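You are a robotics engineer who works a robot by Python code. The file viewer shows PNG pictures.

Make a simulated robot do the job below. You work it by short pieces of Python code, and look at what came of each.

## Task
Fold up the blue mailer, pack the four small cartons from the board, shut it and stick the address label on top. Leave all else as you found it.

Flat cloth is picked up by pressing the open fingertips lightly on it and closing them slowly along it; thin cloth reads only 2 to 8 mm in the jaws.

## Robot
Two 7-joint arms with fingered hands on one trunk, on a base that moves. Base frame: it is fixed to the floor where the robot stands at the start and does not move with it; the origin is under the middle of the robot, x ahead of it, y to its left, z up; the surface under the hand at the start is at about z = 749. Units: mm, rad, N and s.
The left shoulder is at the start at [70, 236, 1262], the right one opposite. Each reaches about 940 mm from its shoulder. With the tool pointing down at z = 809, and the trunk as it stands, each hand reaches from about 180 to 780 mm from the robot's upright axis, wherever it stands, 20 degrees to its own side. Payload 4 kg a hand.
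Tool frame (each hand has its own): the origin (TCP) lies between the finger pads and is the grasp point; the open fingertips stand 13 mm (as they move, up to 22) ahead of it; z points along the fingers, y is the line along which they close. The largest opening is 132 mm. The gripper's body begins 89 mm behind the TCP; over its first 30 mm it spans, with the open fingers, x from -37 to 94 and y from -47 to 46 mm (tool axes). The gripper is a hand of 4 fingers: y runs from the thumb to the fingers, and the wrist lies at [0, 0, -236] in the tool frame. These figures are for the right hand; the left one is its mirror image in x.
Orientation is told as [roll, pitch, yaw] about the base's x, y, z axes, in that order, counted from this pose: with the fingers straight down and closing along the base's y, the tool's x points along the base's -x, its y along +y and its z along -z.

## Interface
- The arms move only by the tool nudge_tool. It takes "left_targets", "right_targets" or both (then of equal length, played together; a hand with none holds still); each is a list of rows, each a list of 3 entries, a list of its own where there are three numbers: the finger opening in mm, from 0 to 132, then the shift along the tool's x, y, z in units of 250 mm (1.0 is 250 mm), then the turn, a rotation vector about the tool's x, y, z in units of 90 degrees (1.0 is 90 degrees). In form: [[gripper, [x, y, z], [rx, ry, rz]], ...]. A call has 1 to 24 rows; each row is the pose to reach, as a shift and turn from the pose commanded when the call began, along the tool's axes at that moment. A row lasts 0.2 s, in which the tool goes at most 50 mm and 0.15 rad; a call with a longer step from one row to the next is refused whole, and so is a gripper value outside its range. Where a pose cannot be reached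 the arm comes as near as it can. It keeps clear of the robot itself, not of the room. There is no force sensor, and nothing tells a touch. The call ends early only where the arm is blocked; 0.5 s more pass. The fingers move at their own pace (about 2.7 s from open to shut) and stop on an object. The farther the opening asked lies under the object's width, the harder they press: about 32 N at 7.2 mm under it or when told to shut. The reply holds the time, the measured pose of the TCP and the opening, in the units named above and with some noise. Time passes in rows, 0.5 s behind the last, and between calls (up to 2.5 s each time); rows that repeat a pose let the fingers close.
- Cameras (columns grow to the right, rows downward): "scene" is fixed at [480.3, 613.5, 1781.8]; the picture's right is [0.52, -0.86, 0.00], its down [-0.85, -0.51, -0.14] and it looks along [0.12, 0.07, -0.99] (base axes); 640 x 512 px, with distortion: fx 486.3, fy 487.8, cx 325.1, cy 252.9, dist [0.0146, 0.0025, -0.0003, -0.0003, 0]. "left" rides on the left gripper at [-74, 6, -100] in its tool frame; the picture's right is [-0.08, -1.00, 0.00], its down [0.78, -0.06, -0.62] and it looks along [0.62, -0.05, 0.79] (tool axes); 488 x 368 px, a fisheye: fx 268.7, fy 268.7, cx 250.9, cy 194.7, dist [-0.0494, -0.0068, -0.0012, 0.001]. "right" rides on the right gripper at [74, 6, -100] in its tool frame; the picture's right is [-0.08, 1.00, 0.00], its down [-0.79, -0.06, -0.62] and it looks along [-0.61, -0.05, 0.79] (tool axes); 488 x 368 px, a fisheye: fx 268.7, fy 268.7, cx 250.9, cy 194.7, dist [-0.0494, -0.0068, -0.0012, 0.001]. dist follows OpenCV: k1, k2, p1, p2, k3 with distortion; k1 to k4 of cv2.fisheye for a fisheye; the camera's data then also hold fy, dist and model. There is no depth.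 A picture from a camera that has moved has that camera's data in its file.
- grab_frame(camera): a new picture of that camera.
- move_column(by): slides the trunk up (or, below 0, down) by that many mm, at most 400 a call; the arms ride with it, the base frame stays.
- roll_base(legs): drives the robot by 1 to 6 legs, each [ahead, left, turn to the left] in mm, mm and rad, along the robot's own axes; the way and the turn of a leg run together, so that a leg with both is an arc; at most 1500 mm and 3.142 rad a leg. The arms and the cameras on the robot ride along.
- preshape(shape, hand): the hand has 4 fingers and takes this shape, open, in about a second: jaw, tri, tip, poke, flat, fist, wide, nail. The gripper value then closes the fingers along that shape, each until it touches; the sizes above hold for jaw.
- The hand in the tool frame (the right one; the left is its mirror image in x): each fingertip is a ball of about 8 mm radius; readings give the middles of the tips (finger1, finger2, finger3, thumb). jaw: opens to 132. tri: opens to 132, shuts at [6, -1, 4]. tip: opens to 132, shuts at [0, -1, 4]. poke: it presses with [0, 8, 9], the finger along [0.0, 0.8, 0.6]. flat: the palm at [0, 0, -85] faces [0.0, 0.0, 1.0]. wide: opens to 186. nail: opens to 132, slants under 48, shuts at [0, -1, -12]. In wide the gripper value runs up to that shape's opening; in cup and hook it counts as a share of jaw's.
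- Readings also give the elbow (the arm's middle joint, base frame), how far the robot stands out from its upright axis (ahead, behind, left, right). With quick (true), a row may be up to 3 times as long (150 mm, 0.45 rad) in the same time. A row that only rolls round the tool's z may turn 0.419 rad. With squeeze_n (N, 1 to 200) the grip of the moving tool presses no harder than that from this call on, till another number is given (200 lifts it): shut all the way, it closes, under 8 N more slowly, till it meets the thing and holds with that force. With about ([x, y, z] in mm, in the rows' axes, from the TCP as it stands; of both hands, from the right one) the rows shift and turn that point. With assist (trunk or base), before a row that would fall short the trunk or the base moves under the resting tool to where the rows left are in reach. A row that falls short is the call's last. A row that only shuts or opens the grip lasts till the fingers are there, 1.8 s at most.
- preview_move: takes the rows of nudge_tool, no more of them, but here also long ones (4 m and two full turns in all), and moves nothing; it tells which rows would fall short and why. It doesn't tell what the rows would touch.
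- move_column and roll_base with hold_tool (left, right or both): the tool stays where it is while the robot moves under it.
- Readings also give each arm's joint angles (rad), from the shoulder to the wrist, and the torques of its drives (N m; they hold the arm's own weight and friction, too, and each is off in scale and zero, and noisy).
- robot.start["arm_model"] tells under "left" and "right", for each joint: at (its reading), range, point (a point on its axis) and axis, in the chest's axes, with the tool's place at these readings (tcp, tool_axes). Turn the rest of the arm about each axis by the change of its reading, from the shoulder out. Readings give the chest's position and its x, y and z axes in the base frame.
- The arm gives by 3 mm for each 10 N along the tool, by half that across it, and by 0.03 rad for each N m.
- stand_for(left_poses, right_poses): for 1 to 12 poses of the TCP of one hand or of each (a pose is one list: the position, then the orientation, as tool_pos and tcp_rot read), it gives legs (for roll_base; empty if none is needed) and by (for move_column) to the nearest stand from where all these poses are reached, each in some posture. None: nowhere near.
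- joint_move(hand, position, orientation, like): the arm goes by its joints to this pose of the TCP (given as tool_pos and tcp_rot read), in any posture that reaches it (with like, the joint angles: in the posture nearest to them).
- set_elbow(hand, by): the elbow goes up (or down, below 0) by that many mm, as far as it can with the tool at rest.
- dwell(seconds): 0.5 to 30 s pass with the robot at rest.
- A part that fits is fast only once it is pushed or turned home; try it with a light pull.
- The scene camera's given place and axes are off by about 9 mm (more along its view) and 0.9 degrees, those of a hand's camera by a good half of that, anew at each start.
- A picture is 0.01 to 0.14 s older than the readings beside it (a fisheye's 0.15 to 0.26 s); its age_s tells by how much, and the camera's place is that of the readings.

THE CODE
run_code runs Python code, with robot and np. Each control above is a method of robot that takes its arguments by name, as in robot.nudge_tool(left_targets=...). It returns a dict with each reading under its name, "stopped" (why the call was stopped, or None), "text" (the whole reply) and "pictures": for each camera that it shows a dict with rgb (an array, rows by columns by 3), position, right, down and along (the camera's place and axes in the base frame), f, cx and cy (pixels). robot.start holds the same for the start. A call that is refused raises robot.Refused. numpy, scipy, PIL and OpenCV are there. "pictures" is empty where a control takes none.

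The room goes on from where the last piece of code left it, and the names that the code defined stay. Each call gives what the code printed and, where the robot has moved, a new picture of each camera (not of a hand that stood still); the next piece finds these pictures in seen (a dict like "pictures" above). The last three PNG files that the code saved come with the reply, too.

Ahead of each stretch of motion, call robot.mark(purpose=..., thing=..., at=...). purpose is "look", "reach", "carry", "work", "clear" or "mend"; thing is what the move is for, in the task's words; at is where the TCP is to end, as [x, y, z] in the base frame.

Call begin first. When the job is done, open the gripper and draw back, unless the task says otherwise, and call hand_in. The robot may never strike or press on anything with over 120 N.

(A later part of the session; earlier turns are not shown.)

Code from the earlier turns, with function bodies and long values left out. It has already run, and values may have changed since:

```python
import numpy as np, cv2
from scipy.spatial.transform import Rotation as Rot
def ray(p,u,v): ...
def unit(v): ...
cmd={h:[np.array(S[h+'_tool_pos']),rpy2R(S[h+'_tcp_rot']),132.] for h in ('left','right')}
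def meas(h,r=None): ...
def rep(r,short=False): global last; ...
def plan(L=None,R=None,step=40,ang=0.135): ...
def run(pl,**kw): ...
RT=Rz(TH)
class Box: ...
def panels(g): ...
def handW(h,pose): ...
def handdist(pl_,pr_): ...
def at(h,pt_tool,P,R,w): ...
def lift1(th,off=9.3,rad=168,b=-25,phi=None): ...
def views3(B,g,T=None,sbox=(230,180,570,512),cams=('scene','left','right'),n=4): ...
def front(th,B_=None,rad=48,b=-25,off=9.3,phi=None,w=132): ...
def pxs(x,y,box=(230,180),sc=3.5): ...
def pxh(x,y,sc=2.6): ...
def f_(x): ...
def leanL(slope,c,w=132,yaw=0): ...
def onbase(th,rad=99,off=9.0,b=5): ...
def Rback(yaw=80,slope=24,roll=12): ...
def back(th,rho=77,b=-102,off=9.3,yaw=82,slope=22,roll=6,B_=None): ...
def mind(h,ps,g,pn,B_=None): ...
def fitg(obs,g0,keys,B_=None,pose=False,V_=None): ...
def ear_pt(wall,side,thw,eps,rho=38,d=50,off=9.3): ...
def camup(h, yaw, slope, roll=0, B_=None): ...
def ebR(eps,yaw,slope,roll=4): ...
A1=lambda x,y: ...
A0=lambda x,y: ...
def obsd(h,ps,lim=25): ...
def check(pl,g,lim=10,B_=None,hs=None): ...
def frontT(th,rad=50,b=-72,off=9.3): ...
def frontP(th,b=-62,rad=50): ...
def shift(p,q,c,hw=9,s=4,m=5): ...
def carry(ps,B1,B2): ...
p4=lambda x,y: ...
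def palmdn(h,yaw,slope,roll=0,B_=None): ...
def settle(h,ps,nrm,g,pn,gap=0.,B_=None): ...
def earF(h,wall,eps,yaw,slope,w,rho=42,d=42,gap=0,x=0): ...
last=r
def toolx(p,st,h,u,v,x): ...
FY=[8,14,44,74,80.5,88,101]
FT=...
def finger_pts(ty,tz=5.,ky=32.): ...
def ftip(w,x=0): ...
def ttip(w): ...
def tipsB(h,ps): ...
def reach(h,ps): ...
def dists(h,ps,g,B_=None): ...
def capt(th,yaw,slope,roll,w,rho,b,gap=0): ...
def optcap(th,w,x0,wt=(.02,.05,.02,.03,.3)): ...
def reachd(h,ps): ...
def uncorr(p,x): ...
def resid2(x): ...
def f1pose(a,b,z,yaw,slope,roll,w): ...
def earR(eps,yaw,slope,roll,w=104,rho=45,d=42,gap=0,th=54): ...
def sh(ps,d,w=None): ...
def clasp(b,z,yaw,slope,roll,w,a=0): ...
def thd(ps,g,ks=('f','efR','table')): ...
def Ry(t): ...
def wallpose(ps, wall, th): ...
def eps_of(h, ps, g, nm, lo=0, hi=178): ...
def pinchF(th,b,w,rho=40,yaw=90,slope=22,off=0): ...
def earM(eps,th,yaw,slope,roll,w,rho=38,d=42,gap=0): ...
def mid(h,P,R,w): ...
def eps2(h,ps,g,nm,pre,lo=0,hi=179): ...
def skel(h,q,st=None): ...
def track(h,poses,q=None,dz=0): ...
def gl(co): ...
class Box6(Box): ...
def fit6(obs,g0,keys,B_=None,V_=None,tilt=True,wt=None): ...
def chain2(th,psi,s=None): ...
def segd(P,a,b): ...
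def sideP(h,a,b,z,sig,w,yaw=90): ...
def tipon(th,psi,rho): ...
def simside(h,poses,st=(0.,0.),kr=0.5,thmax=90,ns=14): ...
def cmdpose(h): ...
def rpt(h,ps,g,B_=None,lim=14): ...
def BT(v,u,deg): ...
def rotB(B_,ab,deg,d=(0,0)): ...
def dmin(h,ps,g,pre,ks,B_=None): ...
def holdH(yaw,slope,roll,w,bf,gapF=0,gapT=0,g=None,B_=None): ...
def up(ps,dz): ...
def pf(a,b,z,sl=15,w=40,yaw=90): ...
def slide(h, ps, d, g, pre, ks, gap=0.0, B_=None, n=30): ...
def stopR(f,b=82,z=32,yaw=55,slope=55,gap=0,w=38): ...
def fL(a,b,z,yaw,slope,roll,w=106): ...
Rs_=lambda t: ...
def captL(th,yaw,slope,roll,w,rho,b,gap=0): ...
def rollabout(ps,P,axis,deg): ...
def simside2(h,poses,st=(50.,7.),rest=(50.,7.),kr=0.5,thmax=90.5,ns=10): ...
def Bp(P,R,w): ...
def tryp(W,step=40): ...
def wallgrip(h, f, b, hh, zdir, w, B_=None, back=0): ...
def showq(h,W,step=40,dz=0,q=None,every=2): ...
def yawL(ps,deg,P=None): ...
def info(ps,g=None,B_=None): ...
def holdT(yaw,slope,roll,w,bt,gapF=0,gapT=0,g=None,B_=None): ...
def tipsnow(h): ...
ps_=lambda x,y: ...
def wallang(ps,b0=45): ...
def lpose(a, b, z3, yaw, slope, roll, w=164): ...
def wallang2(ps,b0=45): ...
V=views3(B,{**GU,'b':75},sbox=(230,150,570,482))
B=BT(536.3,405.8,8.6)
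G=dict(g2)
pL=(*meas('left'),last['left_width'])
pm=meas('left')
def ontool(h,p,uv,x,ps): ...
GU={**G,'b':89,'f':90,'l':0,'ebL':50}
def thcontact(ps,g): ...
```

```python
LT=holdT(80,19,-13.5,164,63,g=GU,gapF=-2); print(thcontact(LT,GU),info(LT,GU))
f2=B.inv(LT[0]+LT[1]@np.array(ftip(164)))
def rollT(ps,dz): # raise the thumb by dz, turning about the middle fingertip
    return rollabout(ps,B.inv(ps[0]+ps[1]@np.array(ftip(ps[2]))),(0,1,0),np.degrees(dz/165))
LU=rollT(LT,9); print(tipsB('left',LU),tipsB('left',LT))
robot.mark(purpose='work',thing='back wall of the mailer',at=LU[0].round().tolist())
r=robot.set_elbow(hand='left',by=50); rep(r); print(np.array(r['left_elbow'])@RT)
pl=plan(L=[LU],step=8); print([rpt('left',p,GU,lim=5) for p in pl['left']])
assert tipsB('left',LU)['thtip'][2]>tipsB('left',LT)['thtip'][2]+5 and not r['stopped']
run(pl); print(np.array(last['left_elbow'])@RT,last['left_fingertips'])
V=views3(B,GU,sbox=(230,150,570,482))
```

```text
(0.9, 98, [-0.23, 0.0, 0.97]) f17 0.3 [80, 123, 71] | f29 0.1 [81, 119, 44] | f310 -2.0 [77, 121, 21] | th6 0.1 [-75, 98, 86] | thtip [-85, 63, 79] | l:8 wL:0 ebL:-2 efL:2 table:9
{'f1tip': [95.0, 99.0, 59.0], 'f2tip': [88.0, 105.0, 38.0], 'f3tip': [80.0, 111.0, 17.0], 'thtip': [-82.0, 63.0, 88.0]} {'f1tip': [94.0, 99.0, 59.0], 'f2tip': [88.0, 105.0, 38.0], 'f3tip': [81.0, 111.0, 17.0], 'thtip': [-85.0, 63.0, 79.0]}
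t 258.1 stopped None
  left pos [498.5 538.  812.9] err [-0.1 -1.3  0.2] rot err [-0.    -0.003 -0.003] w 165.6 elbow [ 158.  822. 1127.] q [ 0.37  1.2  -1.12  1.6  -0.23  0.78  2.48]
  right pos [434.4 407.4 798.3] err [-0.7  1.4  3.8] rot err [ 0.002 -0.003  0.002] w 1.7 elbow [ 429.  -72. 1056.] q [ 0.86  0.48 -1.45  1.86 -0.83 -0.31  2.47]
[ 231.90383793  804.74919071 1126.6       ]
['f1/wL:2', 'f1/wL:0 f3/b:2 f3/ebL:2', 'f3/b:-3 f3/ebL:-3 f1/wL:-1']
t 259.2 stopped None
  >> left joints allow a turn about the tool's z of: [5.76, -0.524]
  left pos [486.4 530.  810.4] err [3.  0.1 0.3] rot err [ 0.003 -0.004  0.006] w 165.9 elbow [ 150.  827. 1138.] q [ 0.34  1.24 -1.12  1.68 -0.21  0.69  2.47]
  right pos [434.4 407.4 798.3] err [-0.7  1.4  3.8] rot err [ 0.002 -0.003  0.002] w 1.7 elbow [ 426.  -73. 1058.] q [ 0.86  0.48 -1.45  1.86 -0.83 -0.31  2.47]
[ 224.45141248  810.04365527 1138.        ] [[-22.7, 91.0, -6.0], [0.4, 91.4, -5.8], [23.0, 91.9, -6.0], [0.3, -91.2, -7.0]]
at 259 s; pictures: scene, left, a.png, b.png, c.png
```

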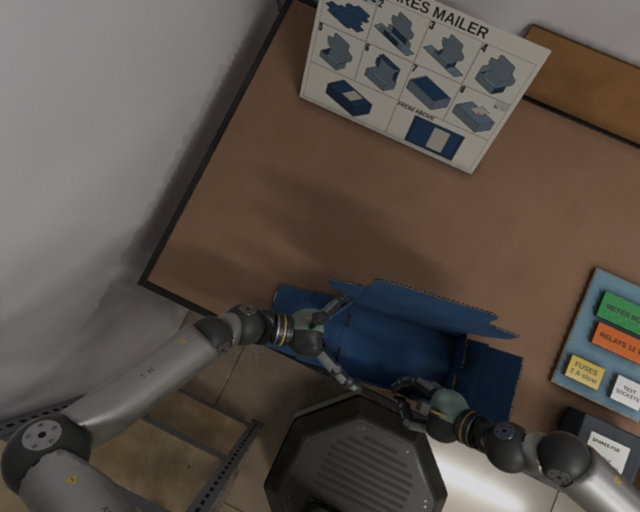

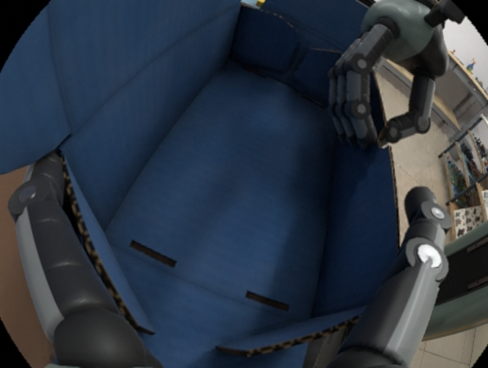

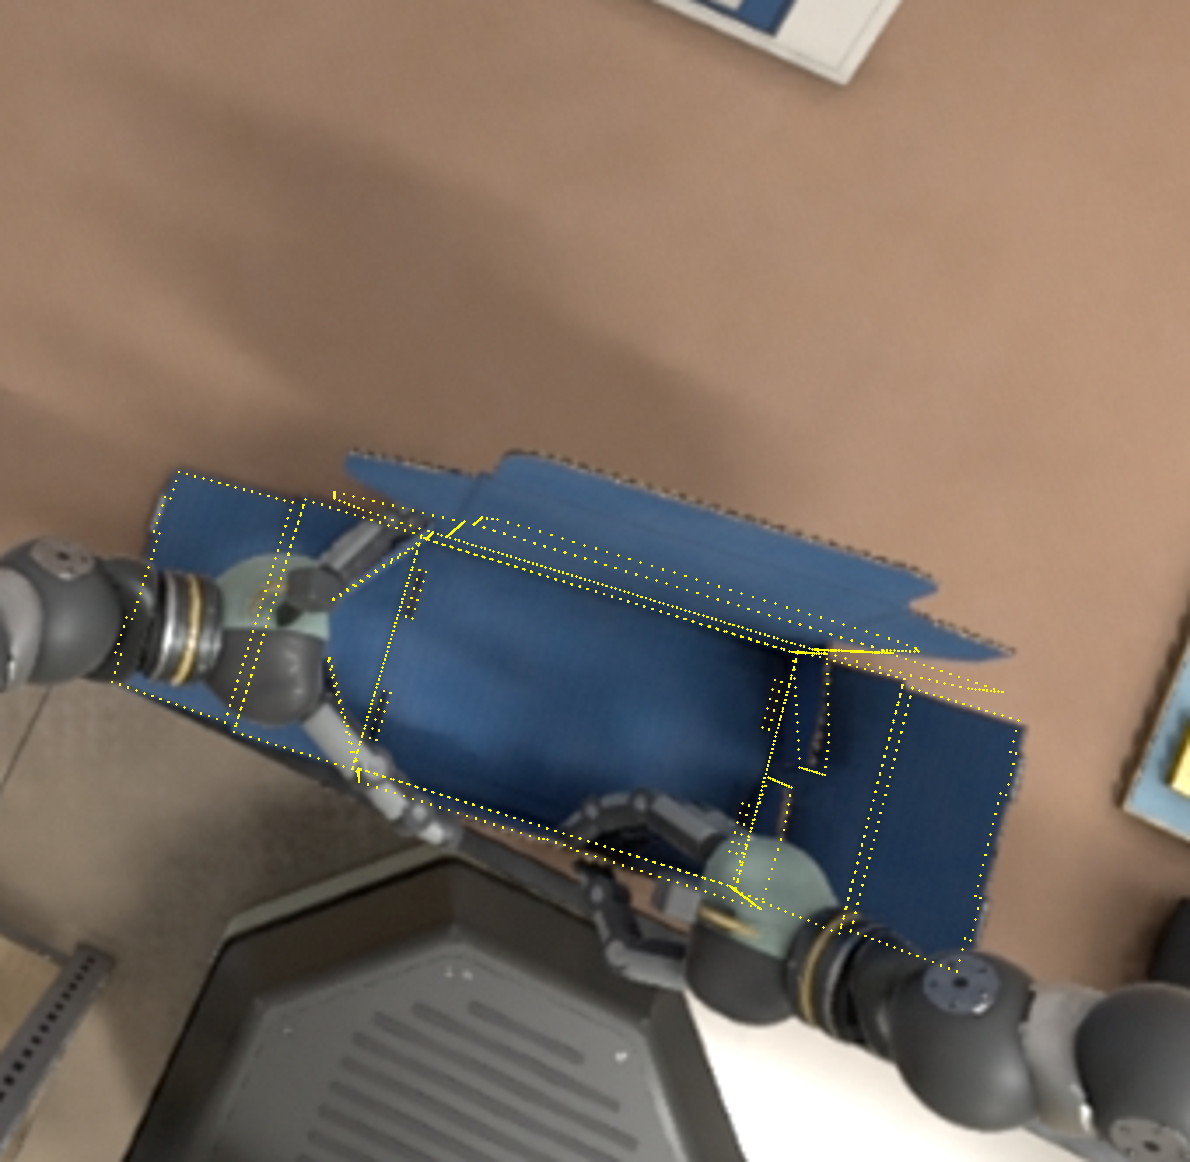

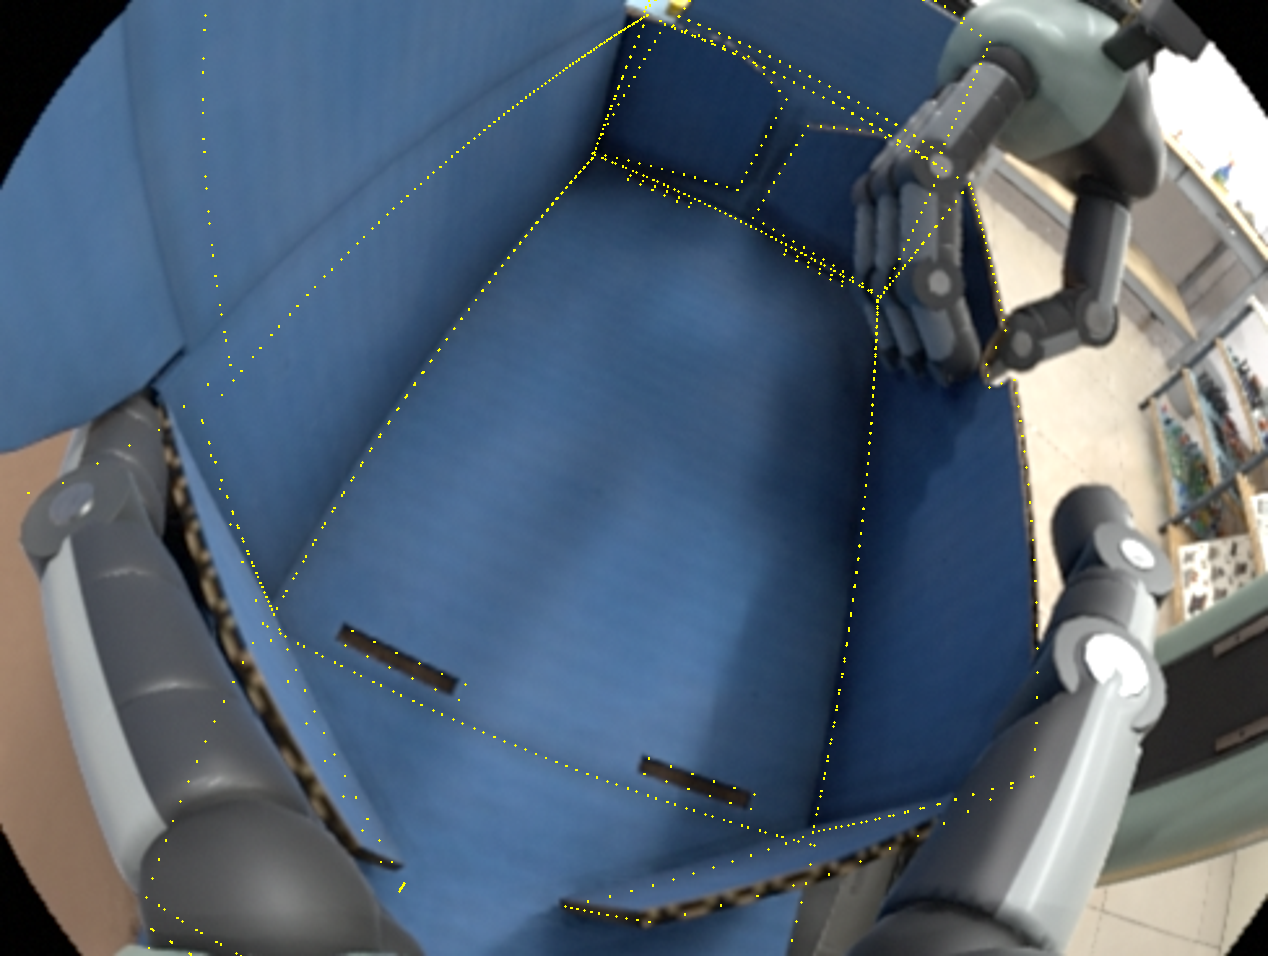

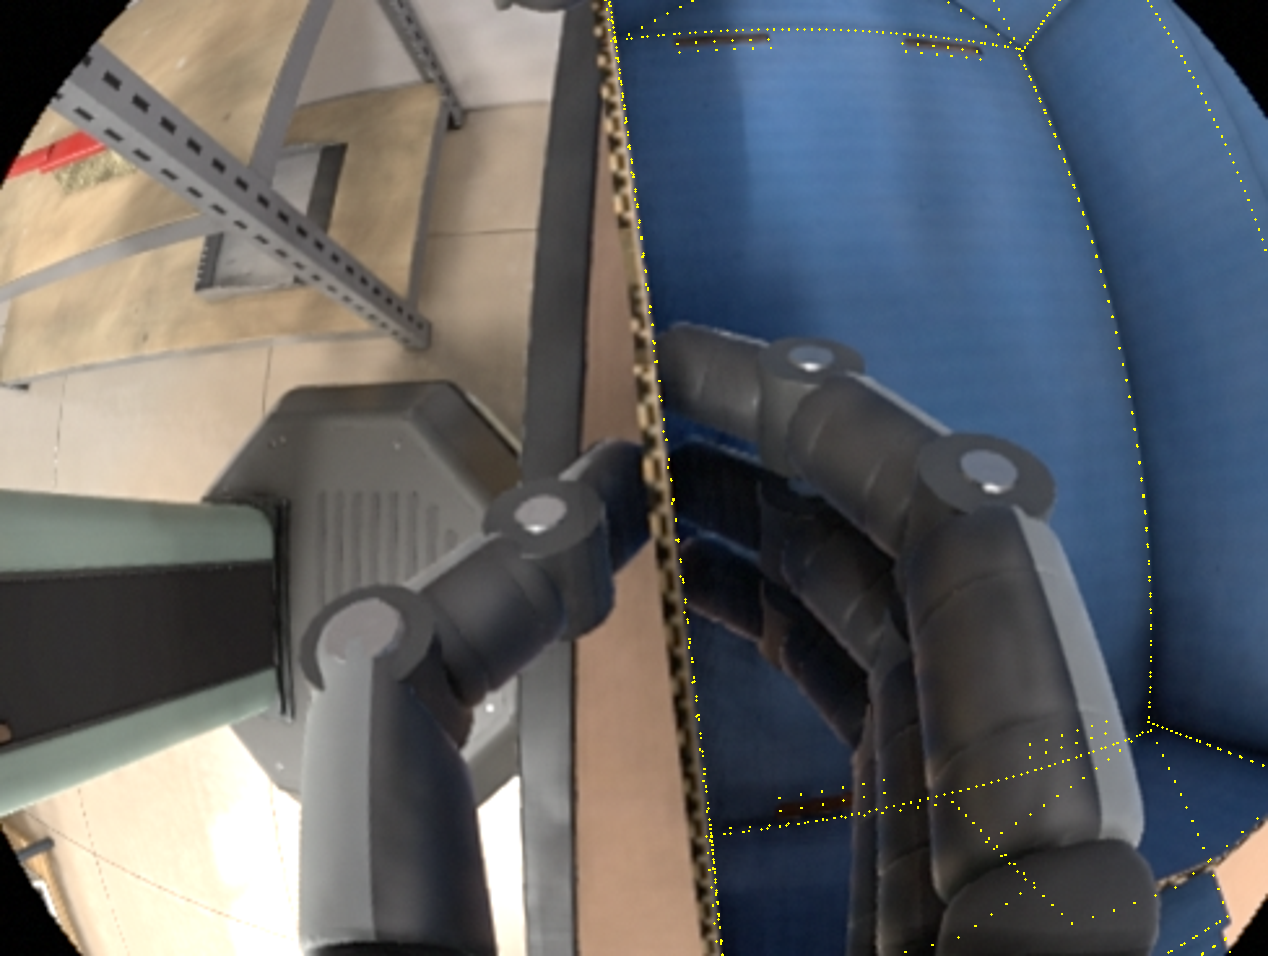

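```python
LT2=sh(LT,(-3,-6,0.5)); print(thcontact(LT2,GU),info(LT2,GU))
LH=rollT(LT2,-9); print(tipsB('left',LH))
pl=plan(L=[rollT(LT2,8),LH],step=4); print(len(pl['left']))
robot.mark(purpose='work',thing='front and back wall of the mailer',at=LH[0].round().tolist())
run(pl); print(np.array(last['left_elbow'])@RT,last['left_fingertips'])
print(thcontact((*meas('left'),165),GU))
V=views3(B,GU,sbox=(230,150,570,482))
```

```text
(2.1, 97, [-0.25, 0.0, 0.97]) f17 -5.7 [77, 117, 71] | f28 -5.5 [76, 118, 47] | f310 -7.5 [74, 115, 21] | th5 1.2 [-75, 99, 88] | thtip [-88, 57, 80] | l:1 wL:-2 ebL:-8 efL:4 table:9
{'f1tip': [90.0, 93.0, 60.0], 'f2tip': [85.0, 99.0, 39.0], 'f3tip': [79.0, 105.0, 17.0], 'thtip': [-89.0, 57.0, 70.0]}
5
t 261.0 stopped None
  >> left joints allow a turn about the tool's z of: [5.585, -0.698]
  left pos [481.7 524.6 806.2] err [1.8 1.7 4.7] rot err [0.002 0.023 0.009] w 167.6 elbow [ 147.  823. 1133.] q [ 0.3   1.23 -1.12  1.7  -0.14  0.66  2.4 ]
  right pos [433.1 406.8 798.7] err [-2.   0.8  4.2] rot err [ 0.002 -0.001 -0.001] w 1.8 elbow [ 426.  -73. 1058.] q [ 0.86  0.48 -1.45  1.86 -0.83 -0.31  2.47]
[ 220.52303218  806.58420037 1133.3       ] [[-22.5, 88.7, -5.3], [0.2, 88.3, -4.3], [22.7, 91.3, -5.6], [0.2, -92.6, -8.3]]
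(0.2, 99, [-0.28, 0.0, 0.96])
at 261 s; pictures: scene, left, a.png, b.png, c.png
```

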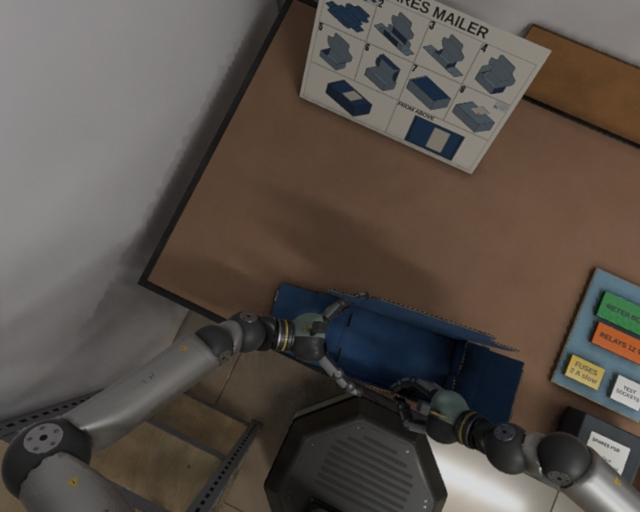

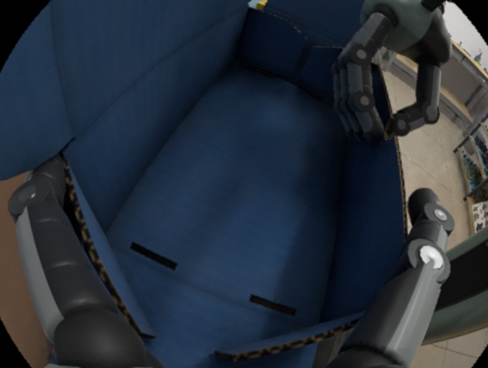

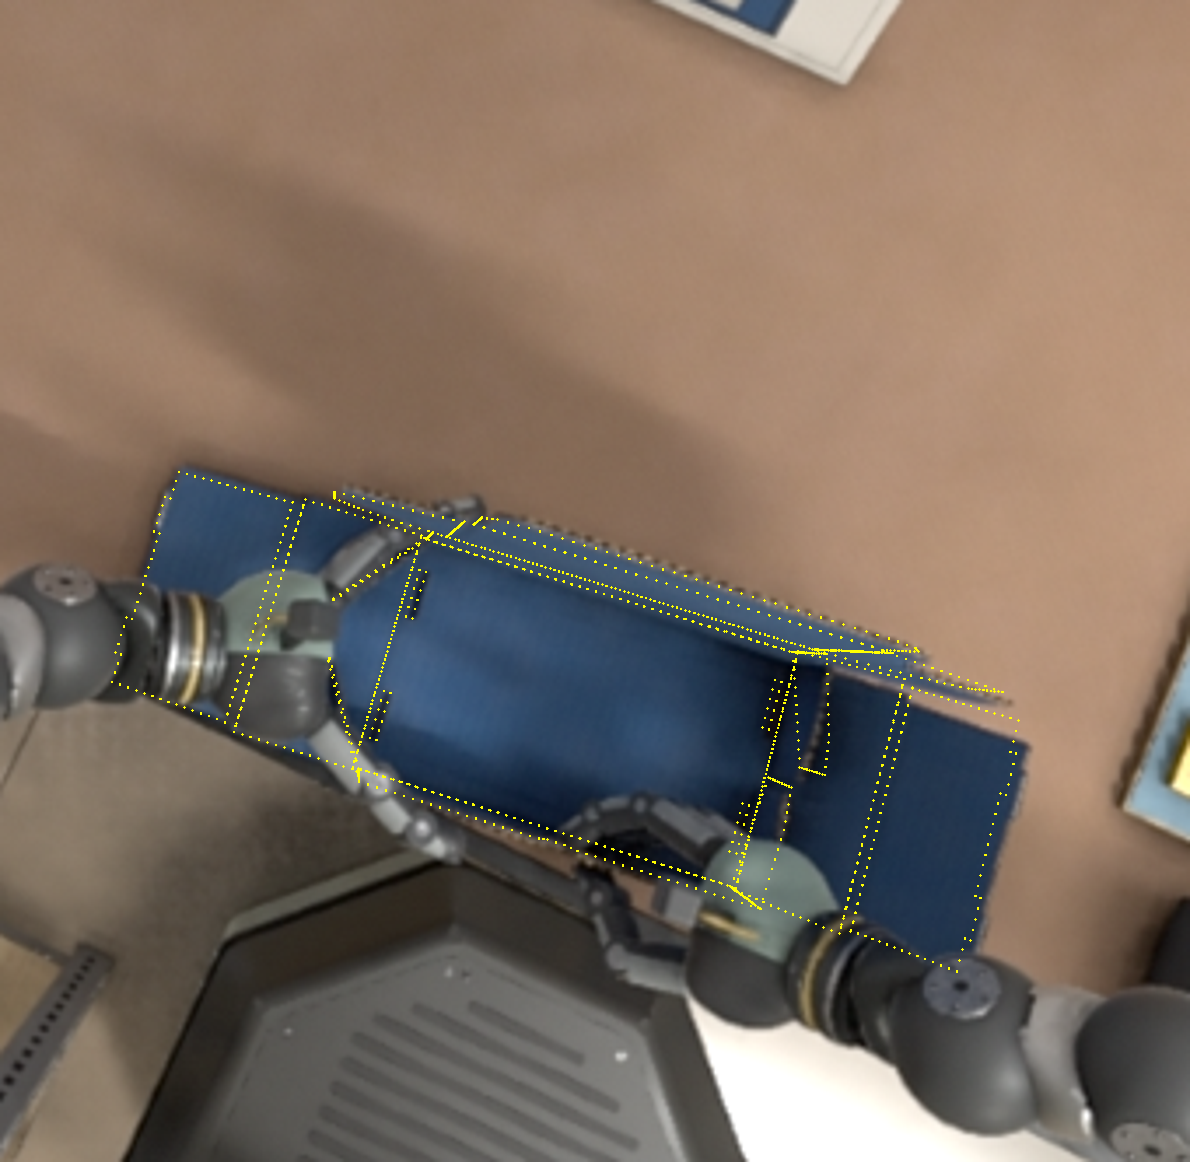

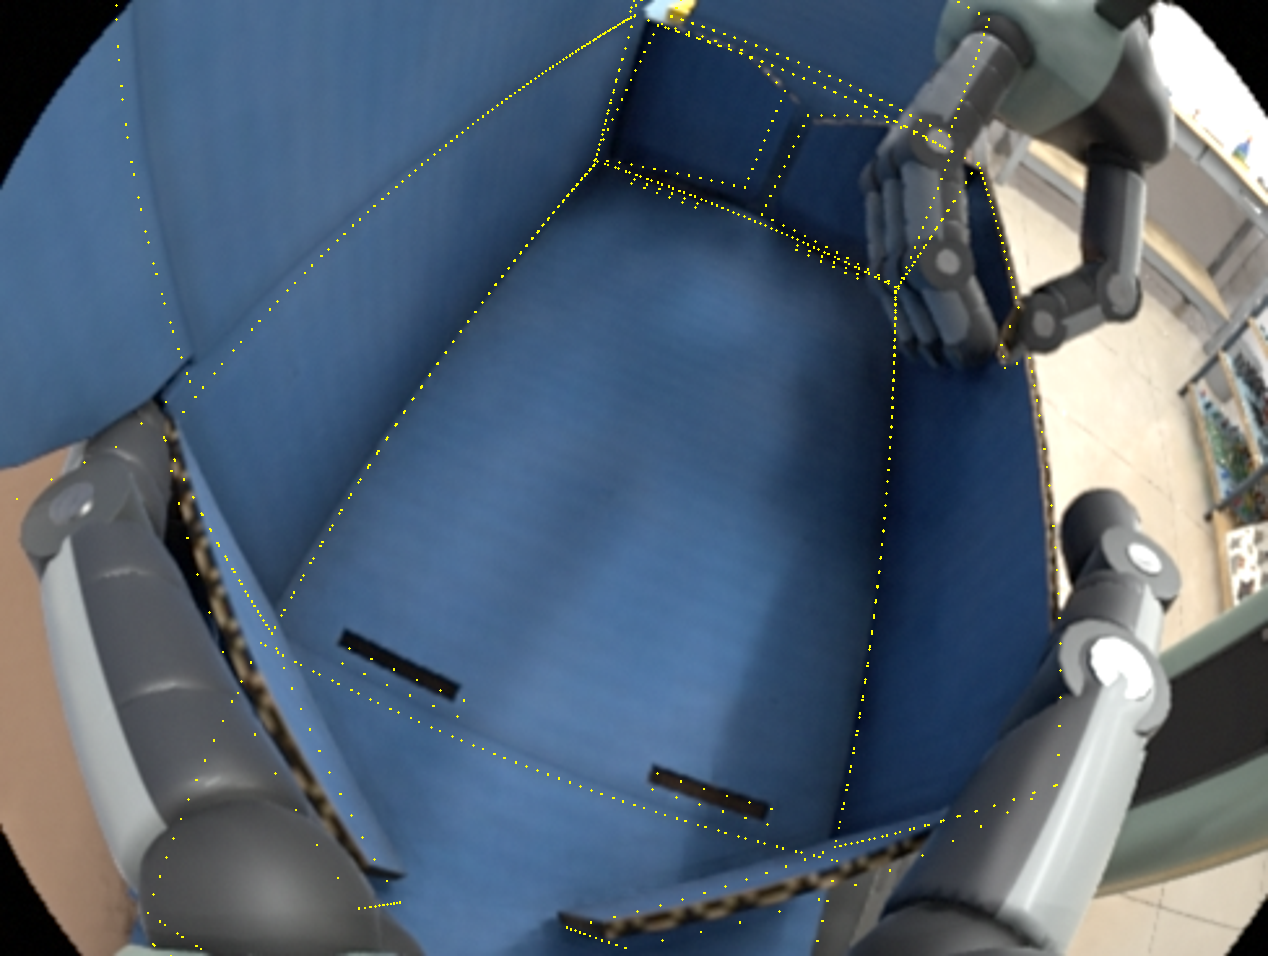

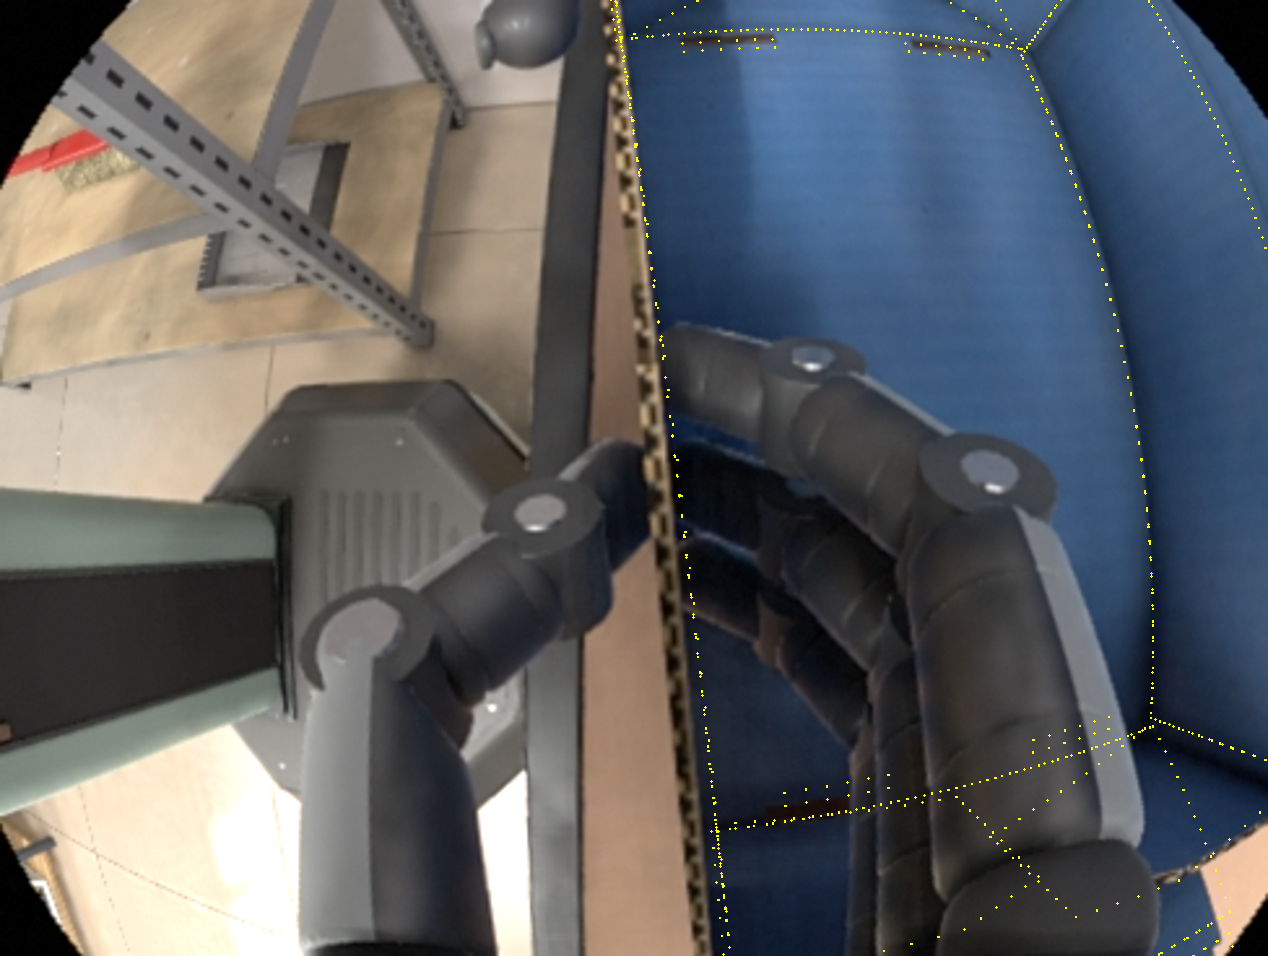

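```python
obs=[('left','b',2,pxh(160,398)),('left','b',3,pxh(645,16)),('left','base',3,pxh(604,165)),('left','slot0L',None,pxh(399,665)),('left','slot1L',None,pxh(708,792)),('left','ebL',1,pxh(403,876)),('left','efL',1,pxh(560,917)),('left','efL',2,pxh(612,932)),('left','f',3,pxh(1033,352)),('left','efR',2,pxh(815,120)),('left','ebR',2,pxh(798,102)),
('right','slot1L',None,pxh(728,40)),('right','slot0L',None,pxh(951,48)),('right','base',3,pxh(1150,732)),
('scene','wR',5,ps_(1010,702)),('scene','iL',2,ps_(180,465)),('scene','iR',2,ps_(1030,745)),('scene','ebR',2,ps_(802,778)),('scene','t',3,ps_(922,657))]
g2,B2=fit6(obs,GU,['b','l','f','oR','ebL','efL','ebR','efR'],tilt=True)
print(B2.o@RT, np.degrees(Rot.from_matrix(RT.T@B2.R).as_rotvec()))
```

```text
{'b': 79.5, 'f': 99.2, 'efR': 42.8, 'ebR': 80.8, 'efL': 49.0, 'ebL': 51.7, 'l': 9.4, 'oR': 35.0, 'sR': 4, 'iR': 4, 'wL': 2.2} shift [ -1.3   1.5 -18.3] rot [16.67 -2.55 -2.3 ] 
res [  20.6  -64.3  -13.3   34.6   -8.    33.8   -0.6  -11.7    6.5   -4.1   -7.   -16.     9.9   17.    15.5  -23.1  -29.     1.8   -5.7   40.   -18.2   27.5    4.6   -5.6    7.1   -3.7  -31.8  -14.7
   14.7    9.4    8.3   -3.8   -5.7    6.2    4.2   -4.4 -136.3  -46.5]
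[534.81757048 407.12524744 730.9723541 ] [16.81687483 -1.29361142  6.23340477]
at 261 s; pictures: none, as the robot has not moved
```

```python
obs[-1]=('scene','t',6,ps_(922,657))
g2,B2=fit6(obs,GU,['b','l','f','oR','ebL','efL','ebR','efR'],tilt=True)
print(B2.o@RT, np.degrees(Rot.from_matrix(RT.T@B2.R).as_rotvec()))
```

```text
{'b': 87.5, 'f': 91.1, 'efR': 86.3, 'ebR': 84.8, 'efL': 58.8, 'ebL': 53.8, 'l': 0.7, 'oR': 47.9, 'sR': 4, 'iR': 4, 'wL': 2.2} shift [-0.7 -0.9  1.7] rot [ 0.54 -1.03 -1.18] 
res [-0.1  0.5 -0.1 -1.6  1.  -2.6 -0.4  1.4  1.   1.7  1.4  2.7 -0.9  0.6 -0.1 -0.2 -0.6  1.9 -0.1 -0.1 -0.4 -0.7  2.4  0.5  1.   0.6 -1.6  2.4 -0.1  0.5  2.3 -0.1  1.1 -3.  -0.3  0.3  2.9  0.5]
[535.71582202 404.80329702 750.9596596 ] [ 0.61527755 -0.98687948  7.41711551]
at 261 s; pictures: none, as the robot has not moved
```

```python
B=BT(535.7,404.8,7.4); G=dict(g2,b=88,f=90.5)
def rollP(h,th,psi,rho,sig,w,a=0,yaw=90):
    b,z=tipon(th,psi,rho); return sideP(h,a,b,z,sig,w,yaw)
R0_=tuple(cmd['right'])
Wa=[(up(R0_,5)[0],R0_[1],36.),sh(R0_,(0,-28,70),44)]
Wb=[Bp((-45,-160,178),camup('right',92,34,20),44),Bp((-15,-250,160),camup('right',90,28,65),44),sideP('right',0,243,118,28,44,90)]
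Wc=[rollP('right',52,7,66,28,44),rollP('right',66,7,64,32,44),rollP('right',80,7,62,38,44),rollP('right',90,9,60,46,44),rollP('right',90,32,56,58,44)]
Wd=[rollP('right',90,60,52,70,52,2),rollP('right',90,90,49,81,54,4),rollP('right',90,118,50,88,50,4)]
print([tipsB('right',p)['f2tip'] for p in Wc+Wd])
print(tryp(Wa+Wb+Wc+Wd))
pl=plan(R=Wa+Wb,step=[5,40,48,45,35],ang=0.145); print(len(pl['right']))
for i,ps in enumerate(pl['right']): print(i,B.inv(ps[0]).round(),rpt('right',ps,G,lim=20)[:90],obsd('right',ps),reach('right',ps)[0],handdist(cmd['left'],ps)[2])
for o in simside2('right',Wb[-1:]+Wc+Wd,st=(48,8),rest=(48,8),kr=4): print(o)
print([round(float(dists('right',p,G)[1]['obs'].min())) for p in Wb+Wc])
```

```text
[[-0.0, -210.0, 117.0], [-0.0, -178.0, 134.0], [0.0, -144.0, 143.0], [-0.0, -117.0, 143.0], [-0.0, -95.0, 135.0], [2.0, -74.0, 116.0], [4.0, -64.0, 90.0], [4.0, -64.0, 64.0]]
(29, 'every row is in reach')
17
0 [-70. -31.  50.] f3/efR:16 f3tip/f:17  414 66
1 [-70. -45.  83.] f3tip/f:18  394 82
2 [-70. -59. 115.]   376 103
3 [-64. -84. 131.]   376 134
4 [ -58. -109.  147.]   384 164
5 [ -51. -135.  162.]   398 194
6 [ -45. -160.  178.]   417 225
7 [ -40. -175.  175.]   425 238
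8 [ -35. -190.  172.]   435 250
9 [ -30. -205.  169.] thtip/iR:15  446 262
10 [ -25. -220.  166.] thtip/iR:14  458 274
11 [ -20. -235.  163.]   472 287
12 [ -15. -250.  160.]   486 300
13 [ -11. -253.  143.]   498 297
14 [  -8. -256.  127.]   509 295
15 [  -4. -259.  110.] f1tip/iR:18  521 294
16 [   0. -261.   94.] th/obs:15 th/disp:15 534 294
(48.0, 8.0, 'f1tip', 20.9, 74, 'f1tip', 87.7)
(51.5, 8.5, 'f3', 0.4, 72, 'f1tip', 64.1)
(64.75, 10.0, 'f1tip', 0.4, 64, 'thtip', 54.4)
(78.0, 11.5, 'f2tip', 0.2, 62, 'thtip', 44.5)
(88.25, 13.0, 'f2tip', 0.2, 60, 'thtip', 39.9)
(90.5, 31.0, 'f2tip', 0.1, 56, 'thtip', 31.1)
(90.5, 59.0, 'f2tip', -0.1, 52, 'thtip', 19.3)
(90.5, 89.5, 'f1tip', 0.0, 48, 'thtip', 9.2)
(90.5, 117.5, 'f3tip', -0.3, 49, 'thtip', 4.9)
[144, 68, 15, 29, 67, 107, 142, 165]
at 261 s; pictures: scene
```

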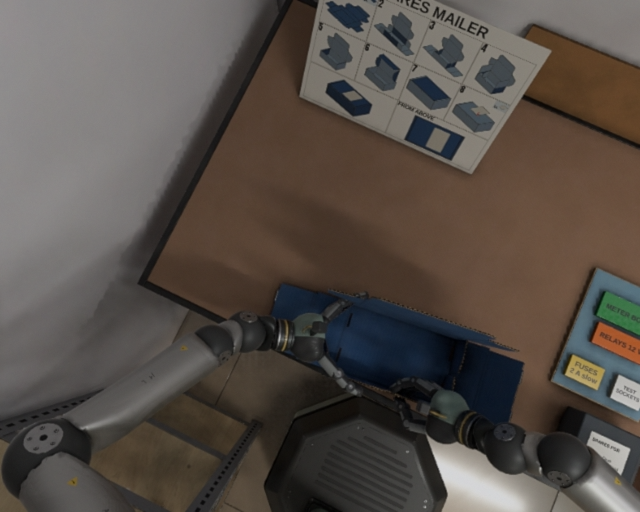

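```python
robot.mark(purpose='clear',thing='front wall of the mailer',at=Wa[1][0].round().tolist())
pl={'right':[(Wa[0][0],R0_[1],44.)]*4}; sv=cmd['right']; cmd['right']=[Wa[0][0],R0_[1],44.]
pl['right']+=plan(R=Wa[1:],step=25)['right']; cmd['right']=sv
run(pl); print(last['left_fingertips'])
V=views3(B,G,sbox=(230,150,570,482))
```

```text
t 263.0 stopped None
  >> right joints allow a turn about the tool's z of: [0.349, -6.109]
  left pos [481.3 522.4 806.4] err [ 1.4 -0.5  4.9] rot err [-0.005  0.027 -0.003] w 163.9 elbow [ 146.  824. 1133.] q [ 0.31  1.23 -1.12  1.69 -0.16  0.67  2.4 ]
  right pos [440.4 380.3 864. ] err [-0.8  1.7 -0.5] rot err [-0.002  0.    -0.   ] w 45.0 elbow [ 442.  -99. 1091.] q [ 0.96  0.56 -1.38  2.03 -0.96 -0.27  2.64]
[[-23.0, 84.8, -1.9], [-0.3, 85.4, -3.5], [22.6, 90.0, -5.5], [0.2, -87.8, -5.1]]
at 263 s; pictures: scene, right, left, a.png, b.png, c.png
```

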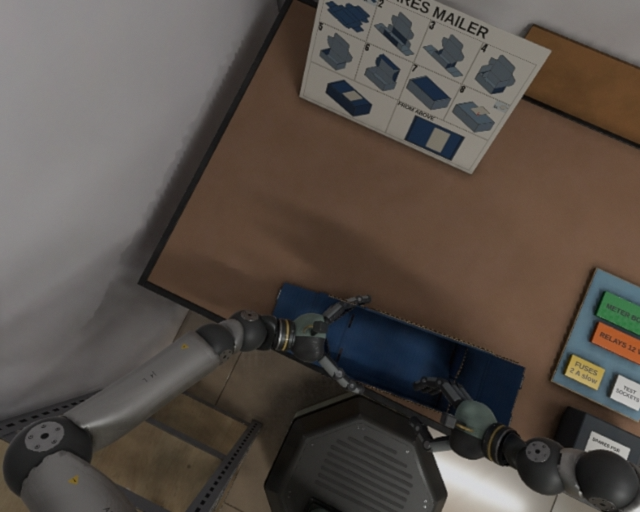

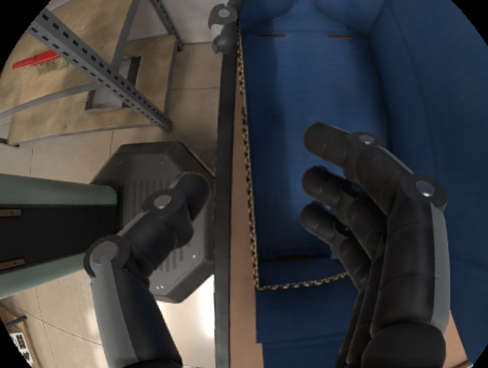

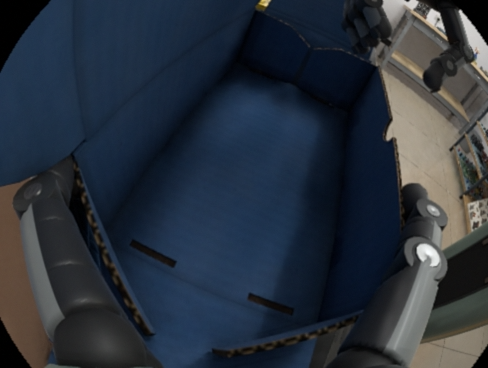

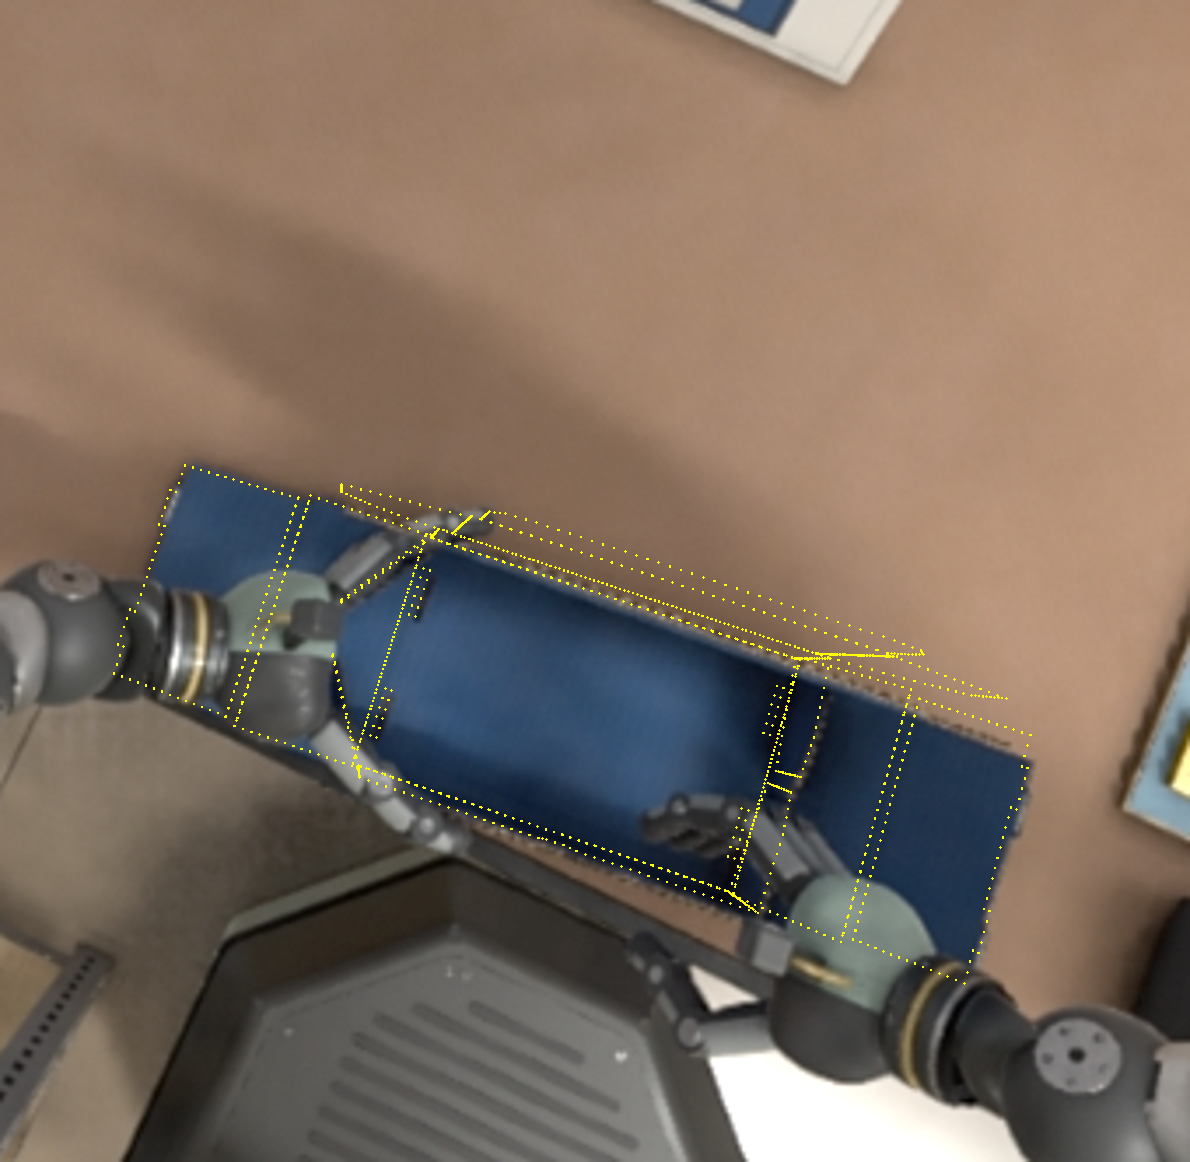

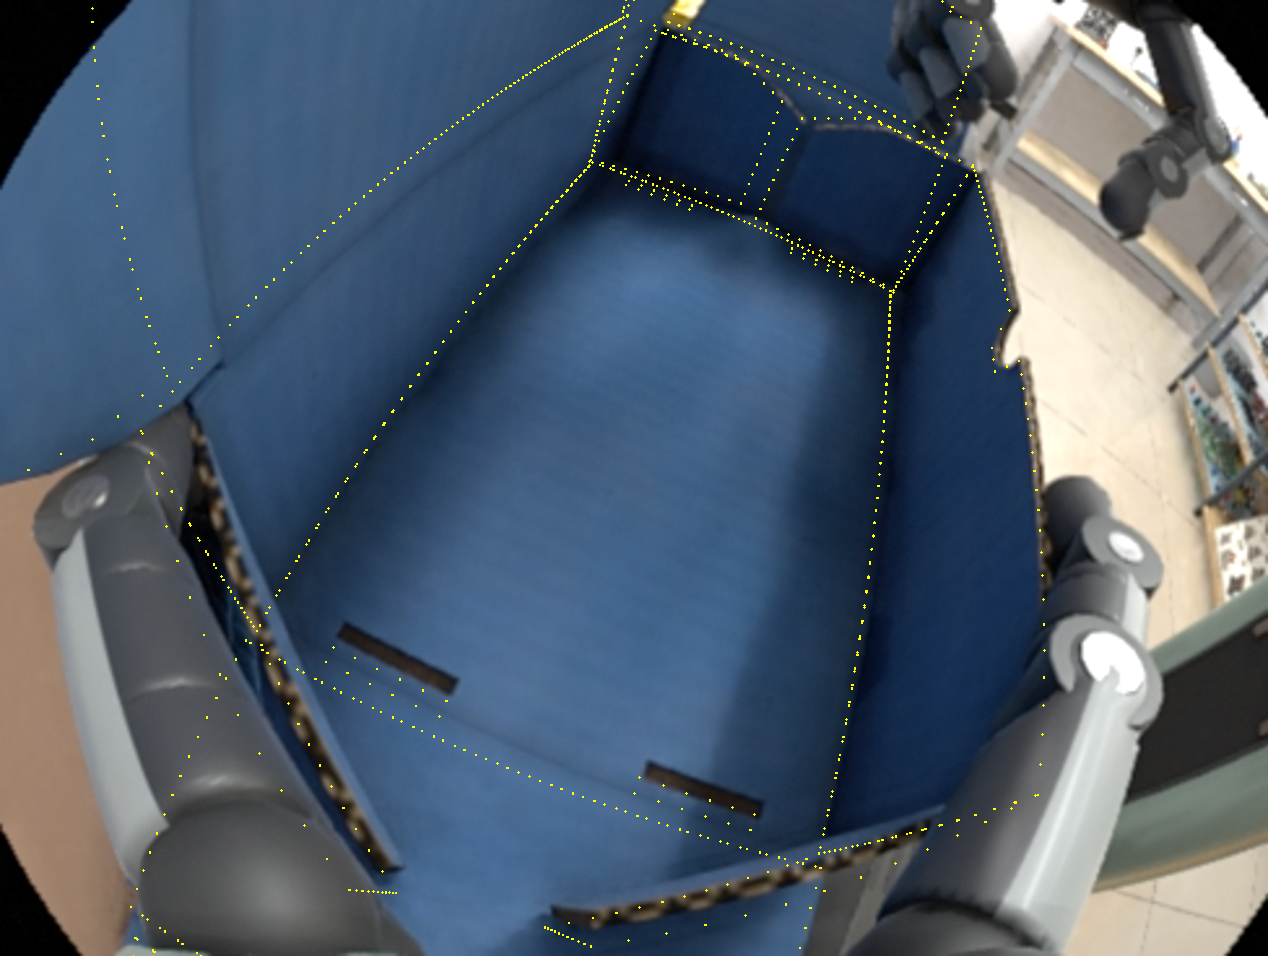

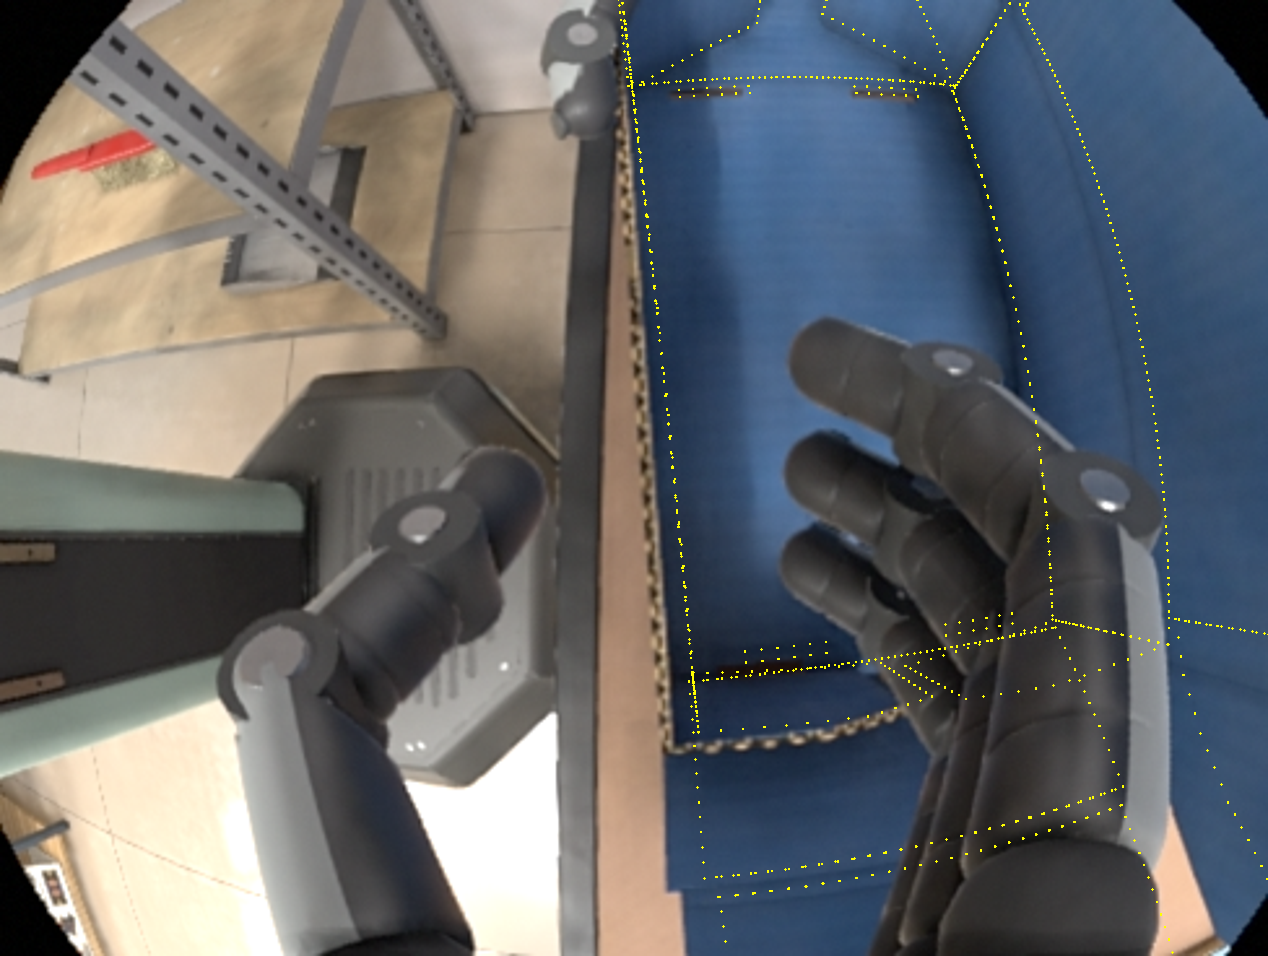

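```python
B=BT(533.5,404.3,5.5)
Wb=[Bp((-45,-160,180),camup('right',92,36,20),44),Bp((-15,-250,165),camup('right',90,33,65),44),sideP('right',0,243,122,34,44,90)]
pl=plan(R=Wb,step=[48,45,35],ang=0.145)
bad=[(i,rpt('right',ps,G,lim=10),obsd('right',ps)) for i,ps in enumerate(pl['right']) if rpt('right',ps,G,lim=10)]; print(bad,round(float(dists('right',Wb[-1],G)[1]['obs'].min()))); assert not bad
assert tryp(Wb)[1].startswith('every')
pl['left']=[(LH[0],LH[1],167.5)]*len(pl['right'])
robot.mark(purpose='reach',thing='right side wall of the mailer',at=Wb[-1][0].round().tolist())
run(pl); print(last['left_fingertips'])
V=views3(B,G,sbox=(230,150,570,482))
```

```text
[] 19
t 267.1 stopped None
  >> left joints allow a turn about the tool's z of: [5.585, -0.698]
  >> right joints allow a turn about the tool's z of: [2.618, -3.84]
  left pos [480.2 521.6 805.6] err [ 0.3 -1.3  4.1] rot err [-0.002  0.022 -0.001] w 167.6 elbow [ 146.  824. 1132.] q [ 0.3   1.23 -1.12  1.7  -0.15  0.67  2.4 ]
  right pos [544.  192.8 848.6] err [ 0.3  1.3 -0.6] rot err [-0.002 -0.    -0.002] w 45.0 elbow [ 376. -223. 1151.] q [ 0.99  1.01 -1.48  1.73 -0.69  0.48  0.59]
[[-22.9, 90.2, -7.2], [0.4, 90.5, -5.7], [23.2, 92.3, -7.4], [-0.2, -94.8, -9.1]]
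at 267 s; pictures: scene, right, left, a.png, b.png, c.png
```

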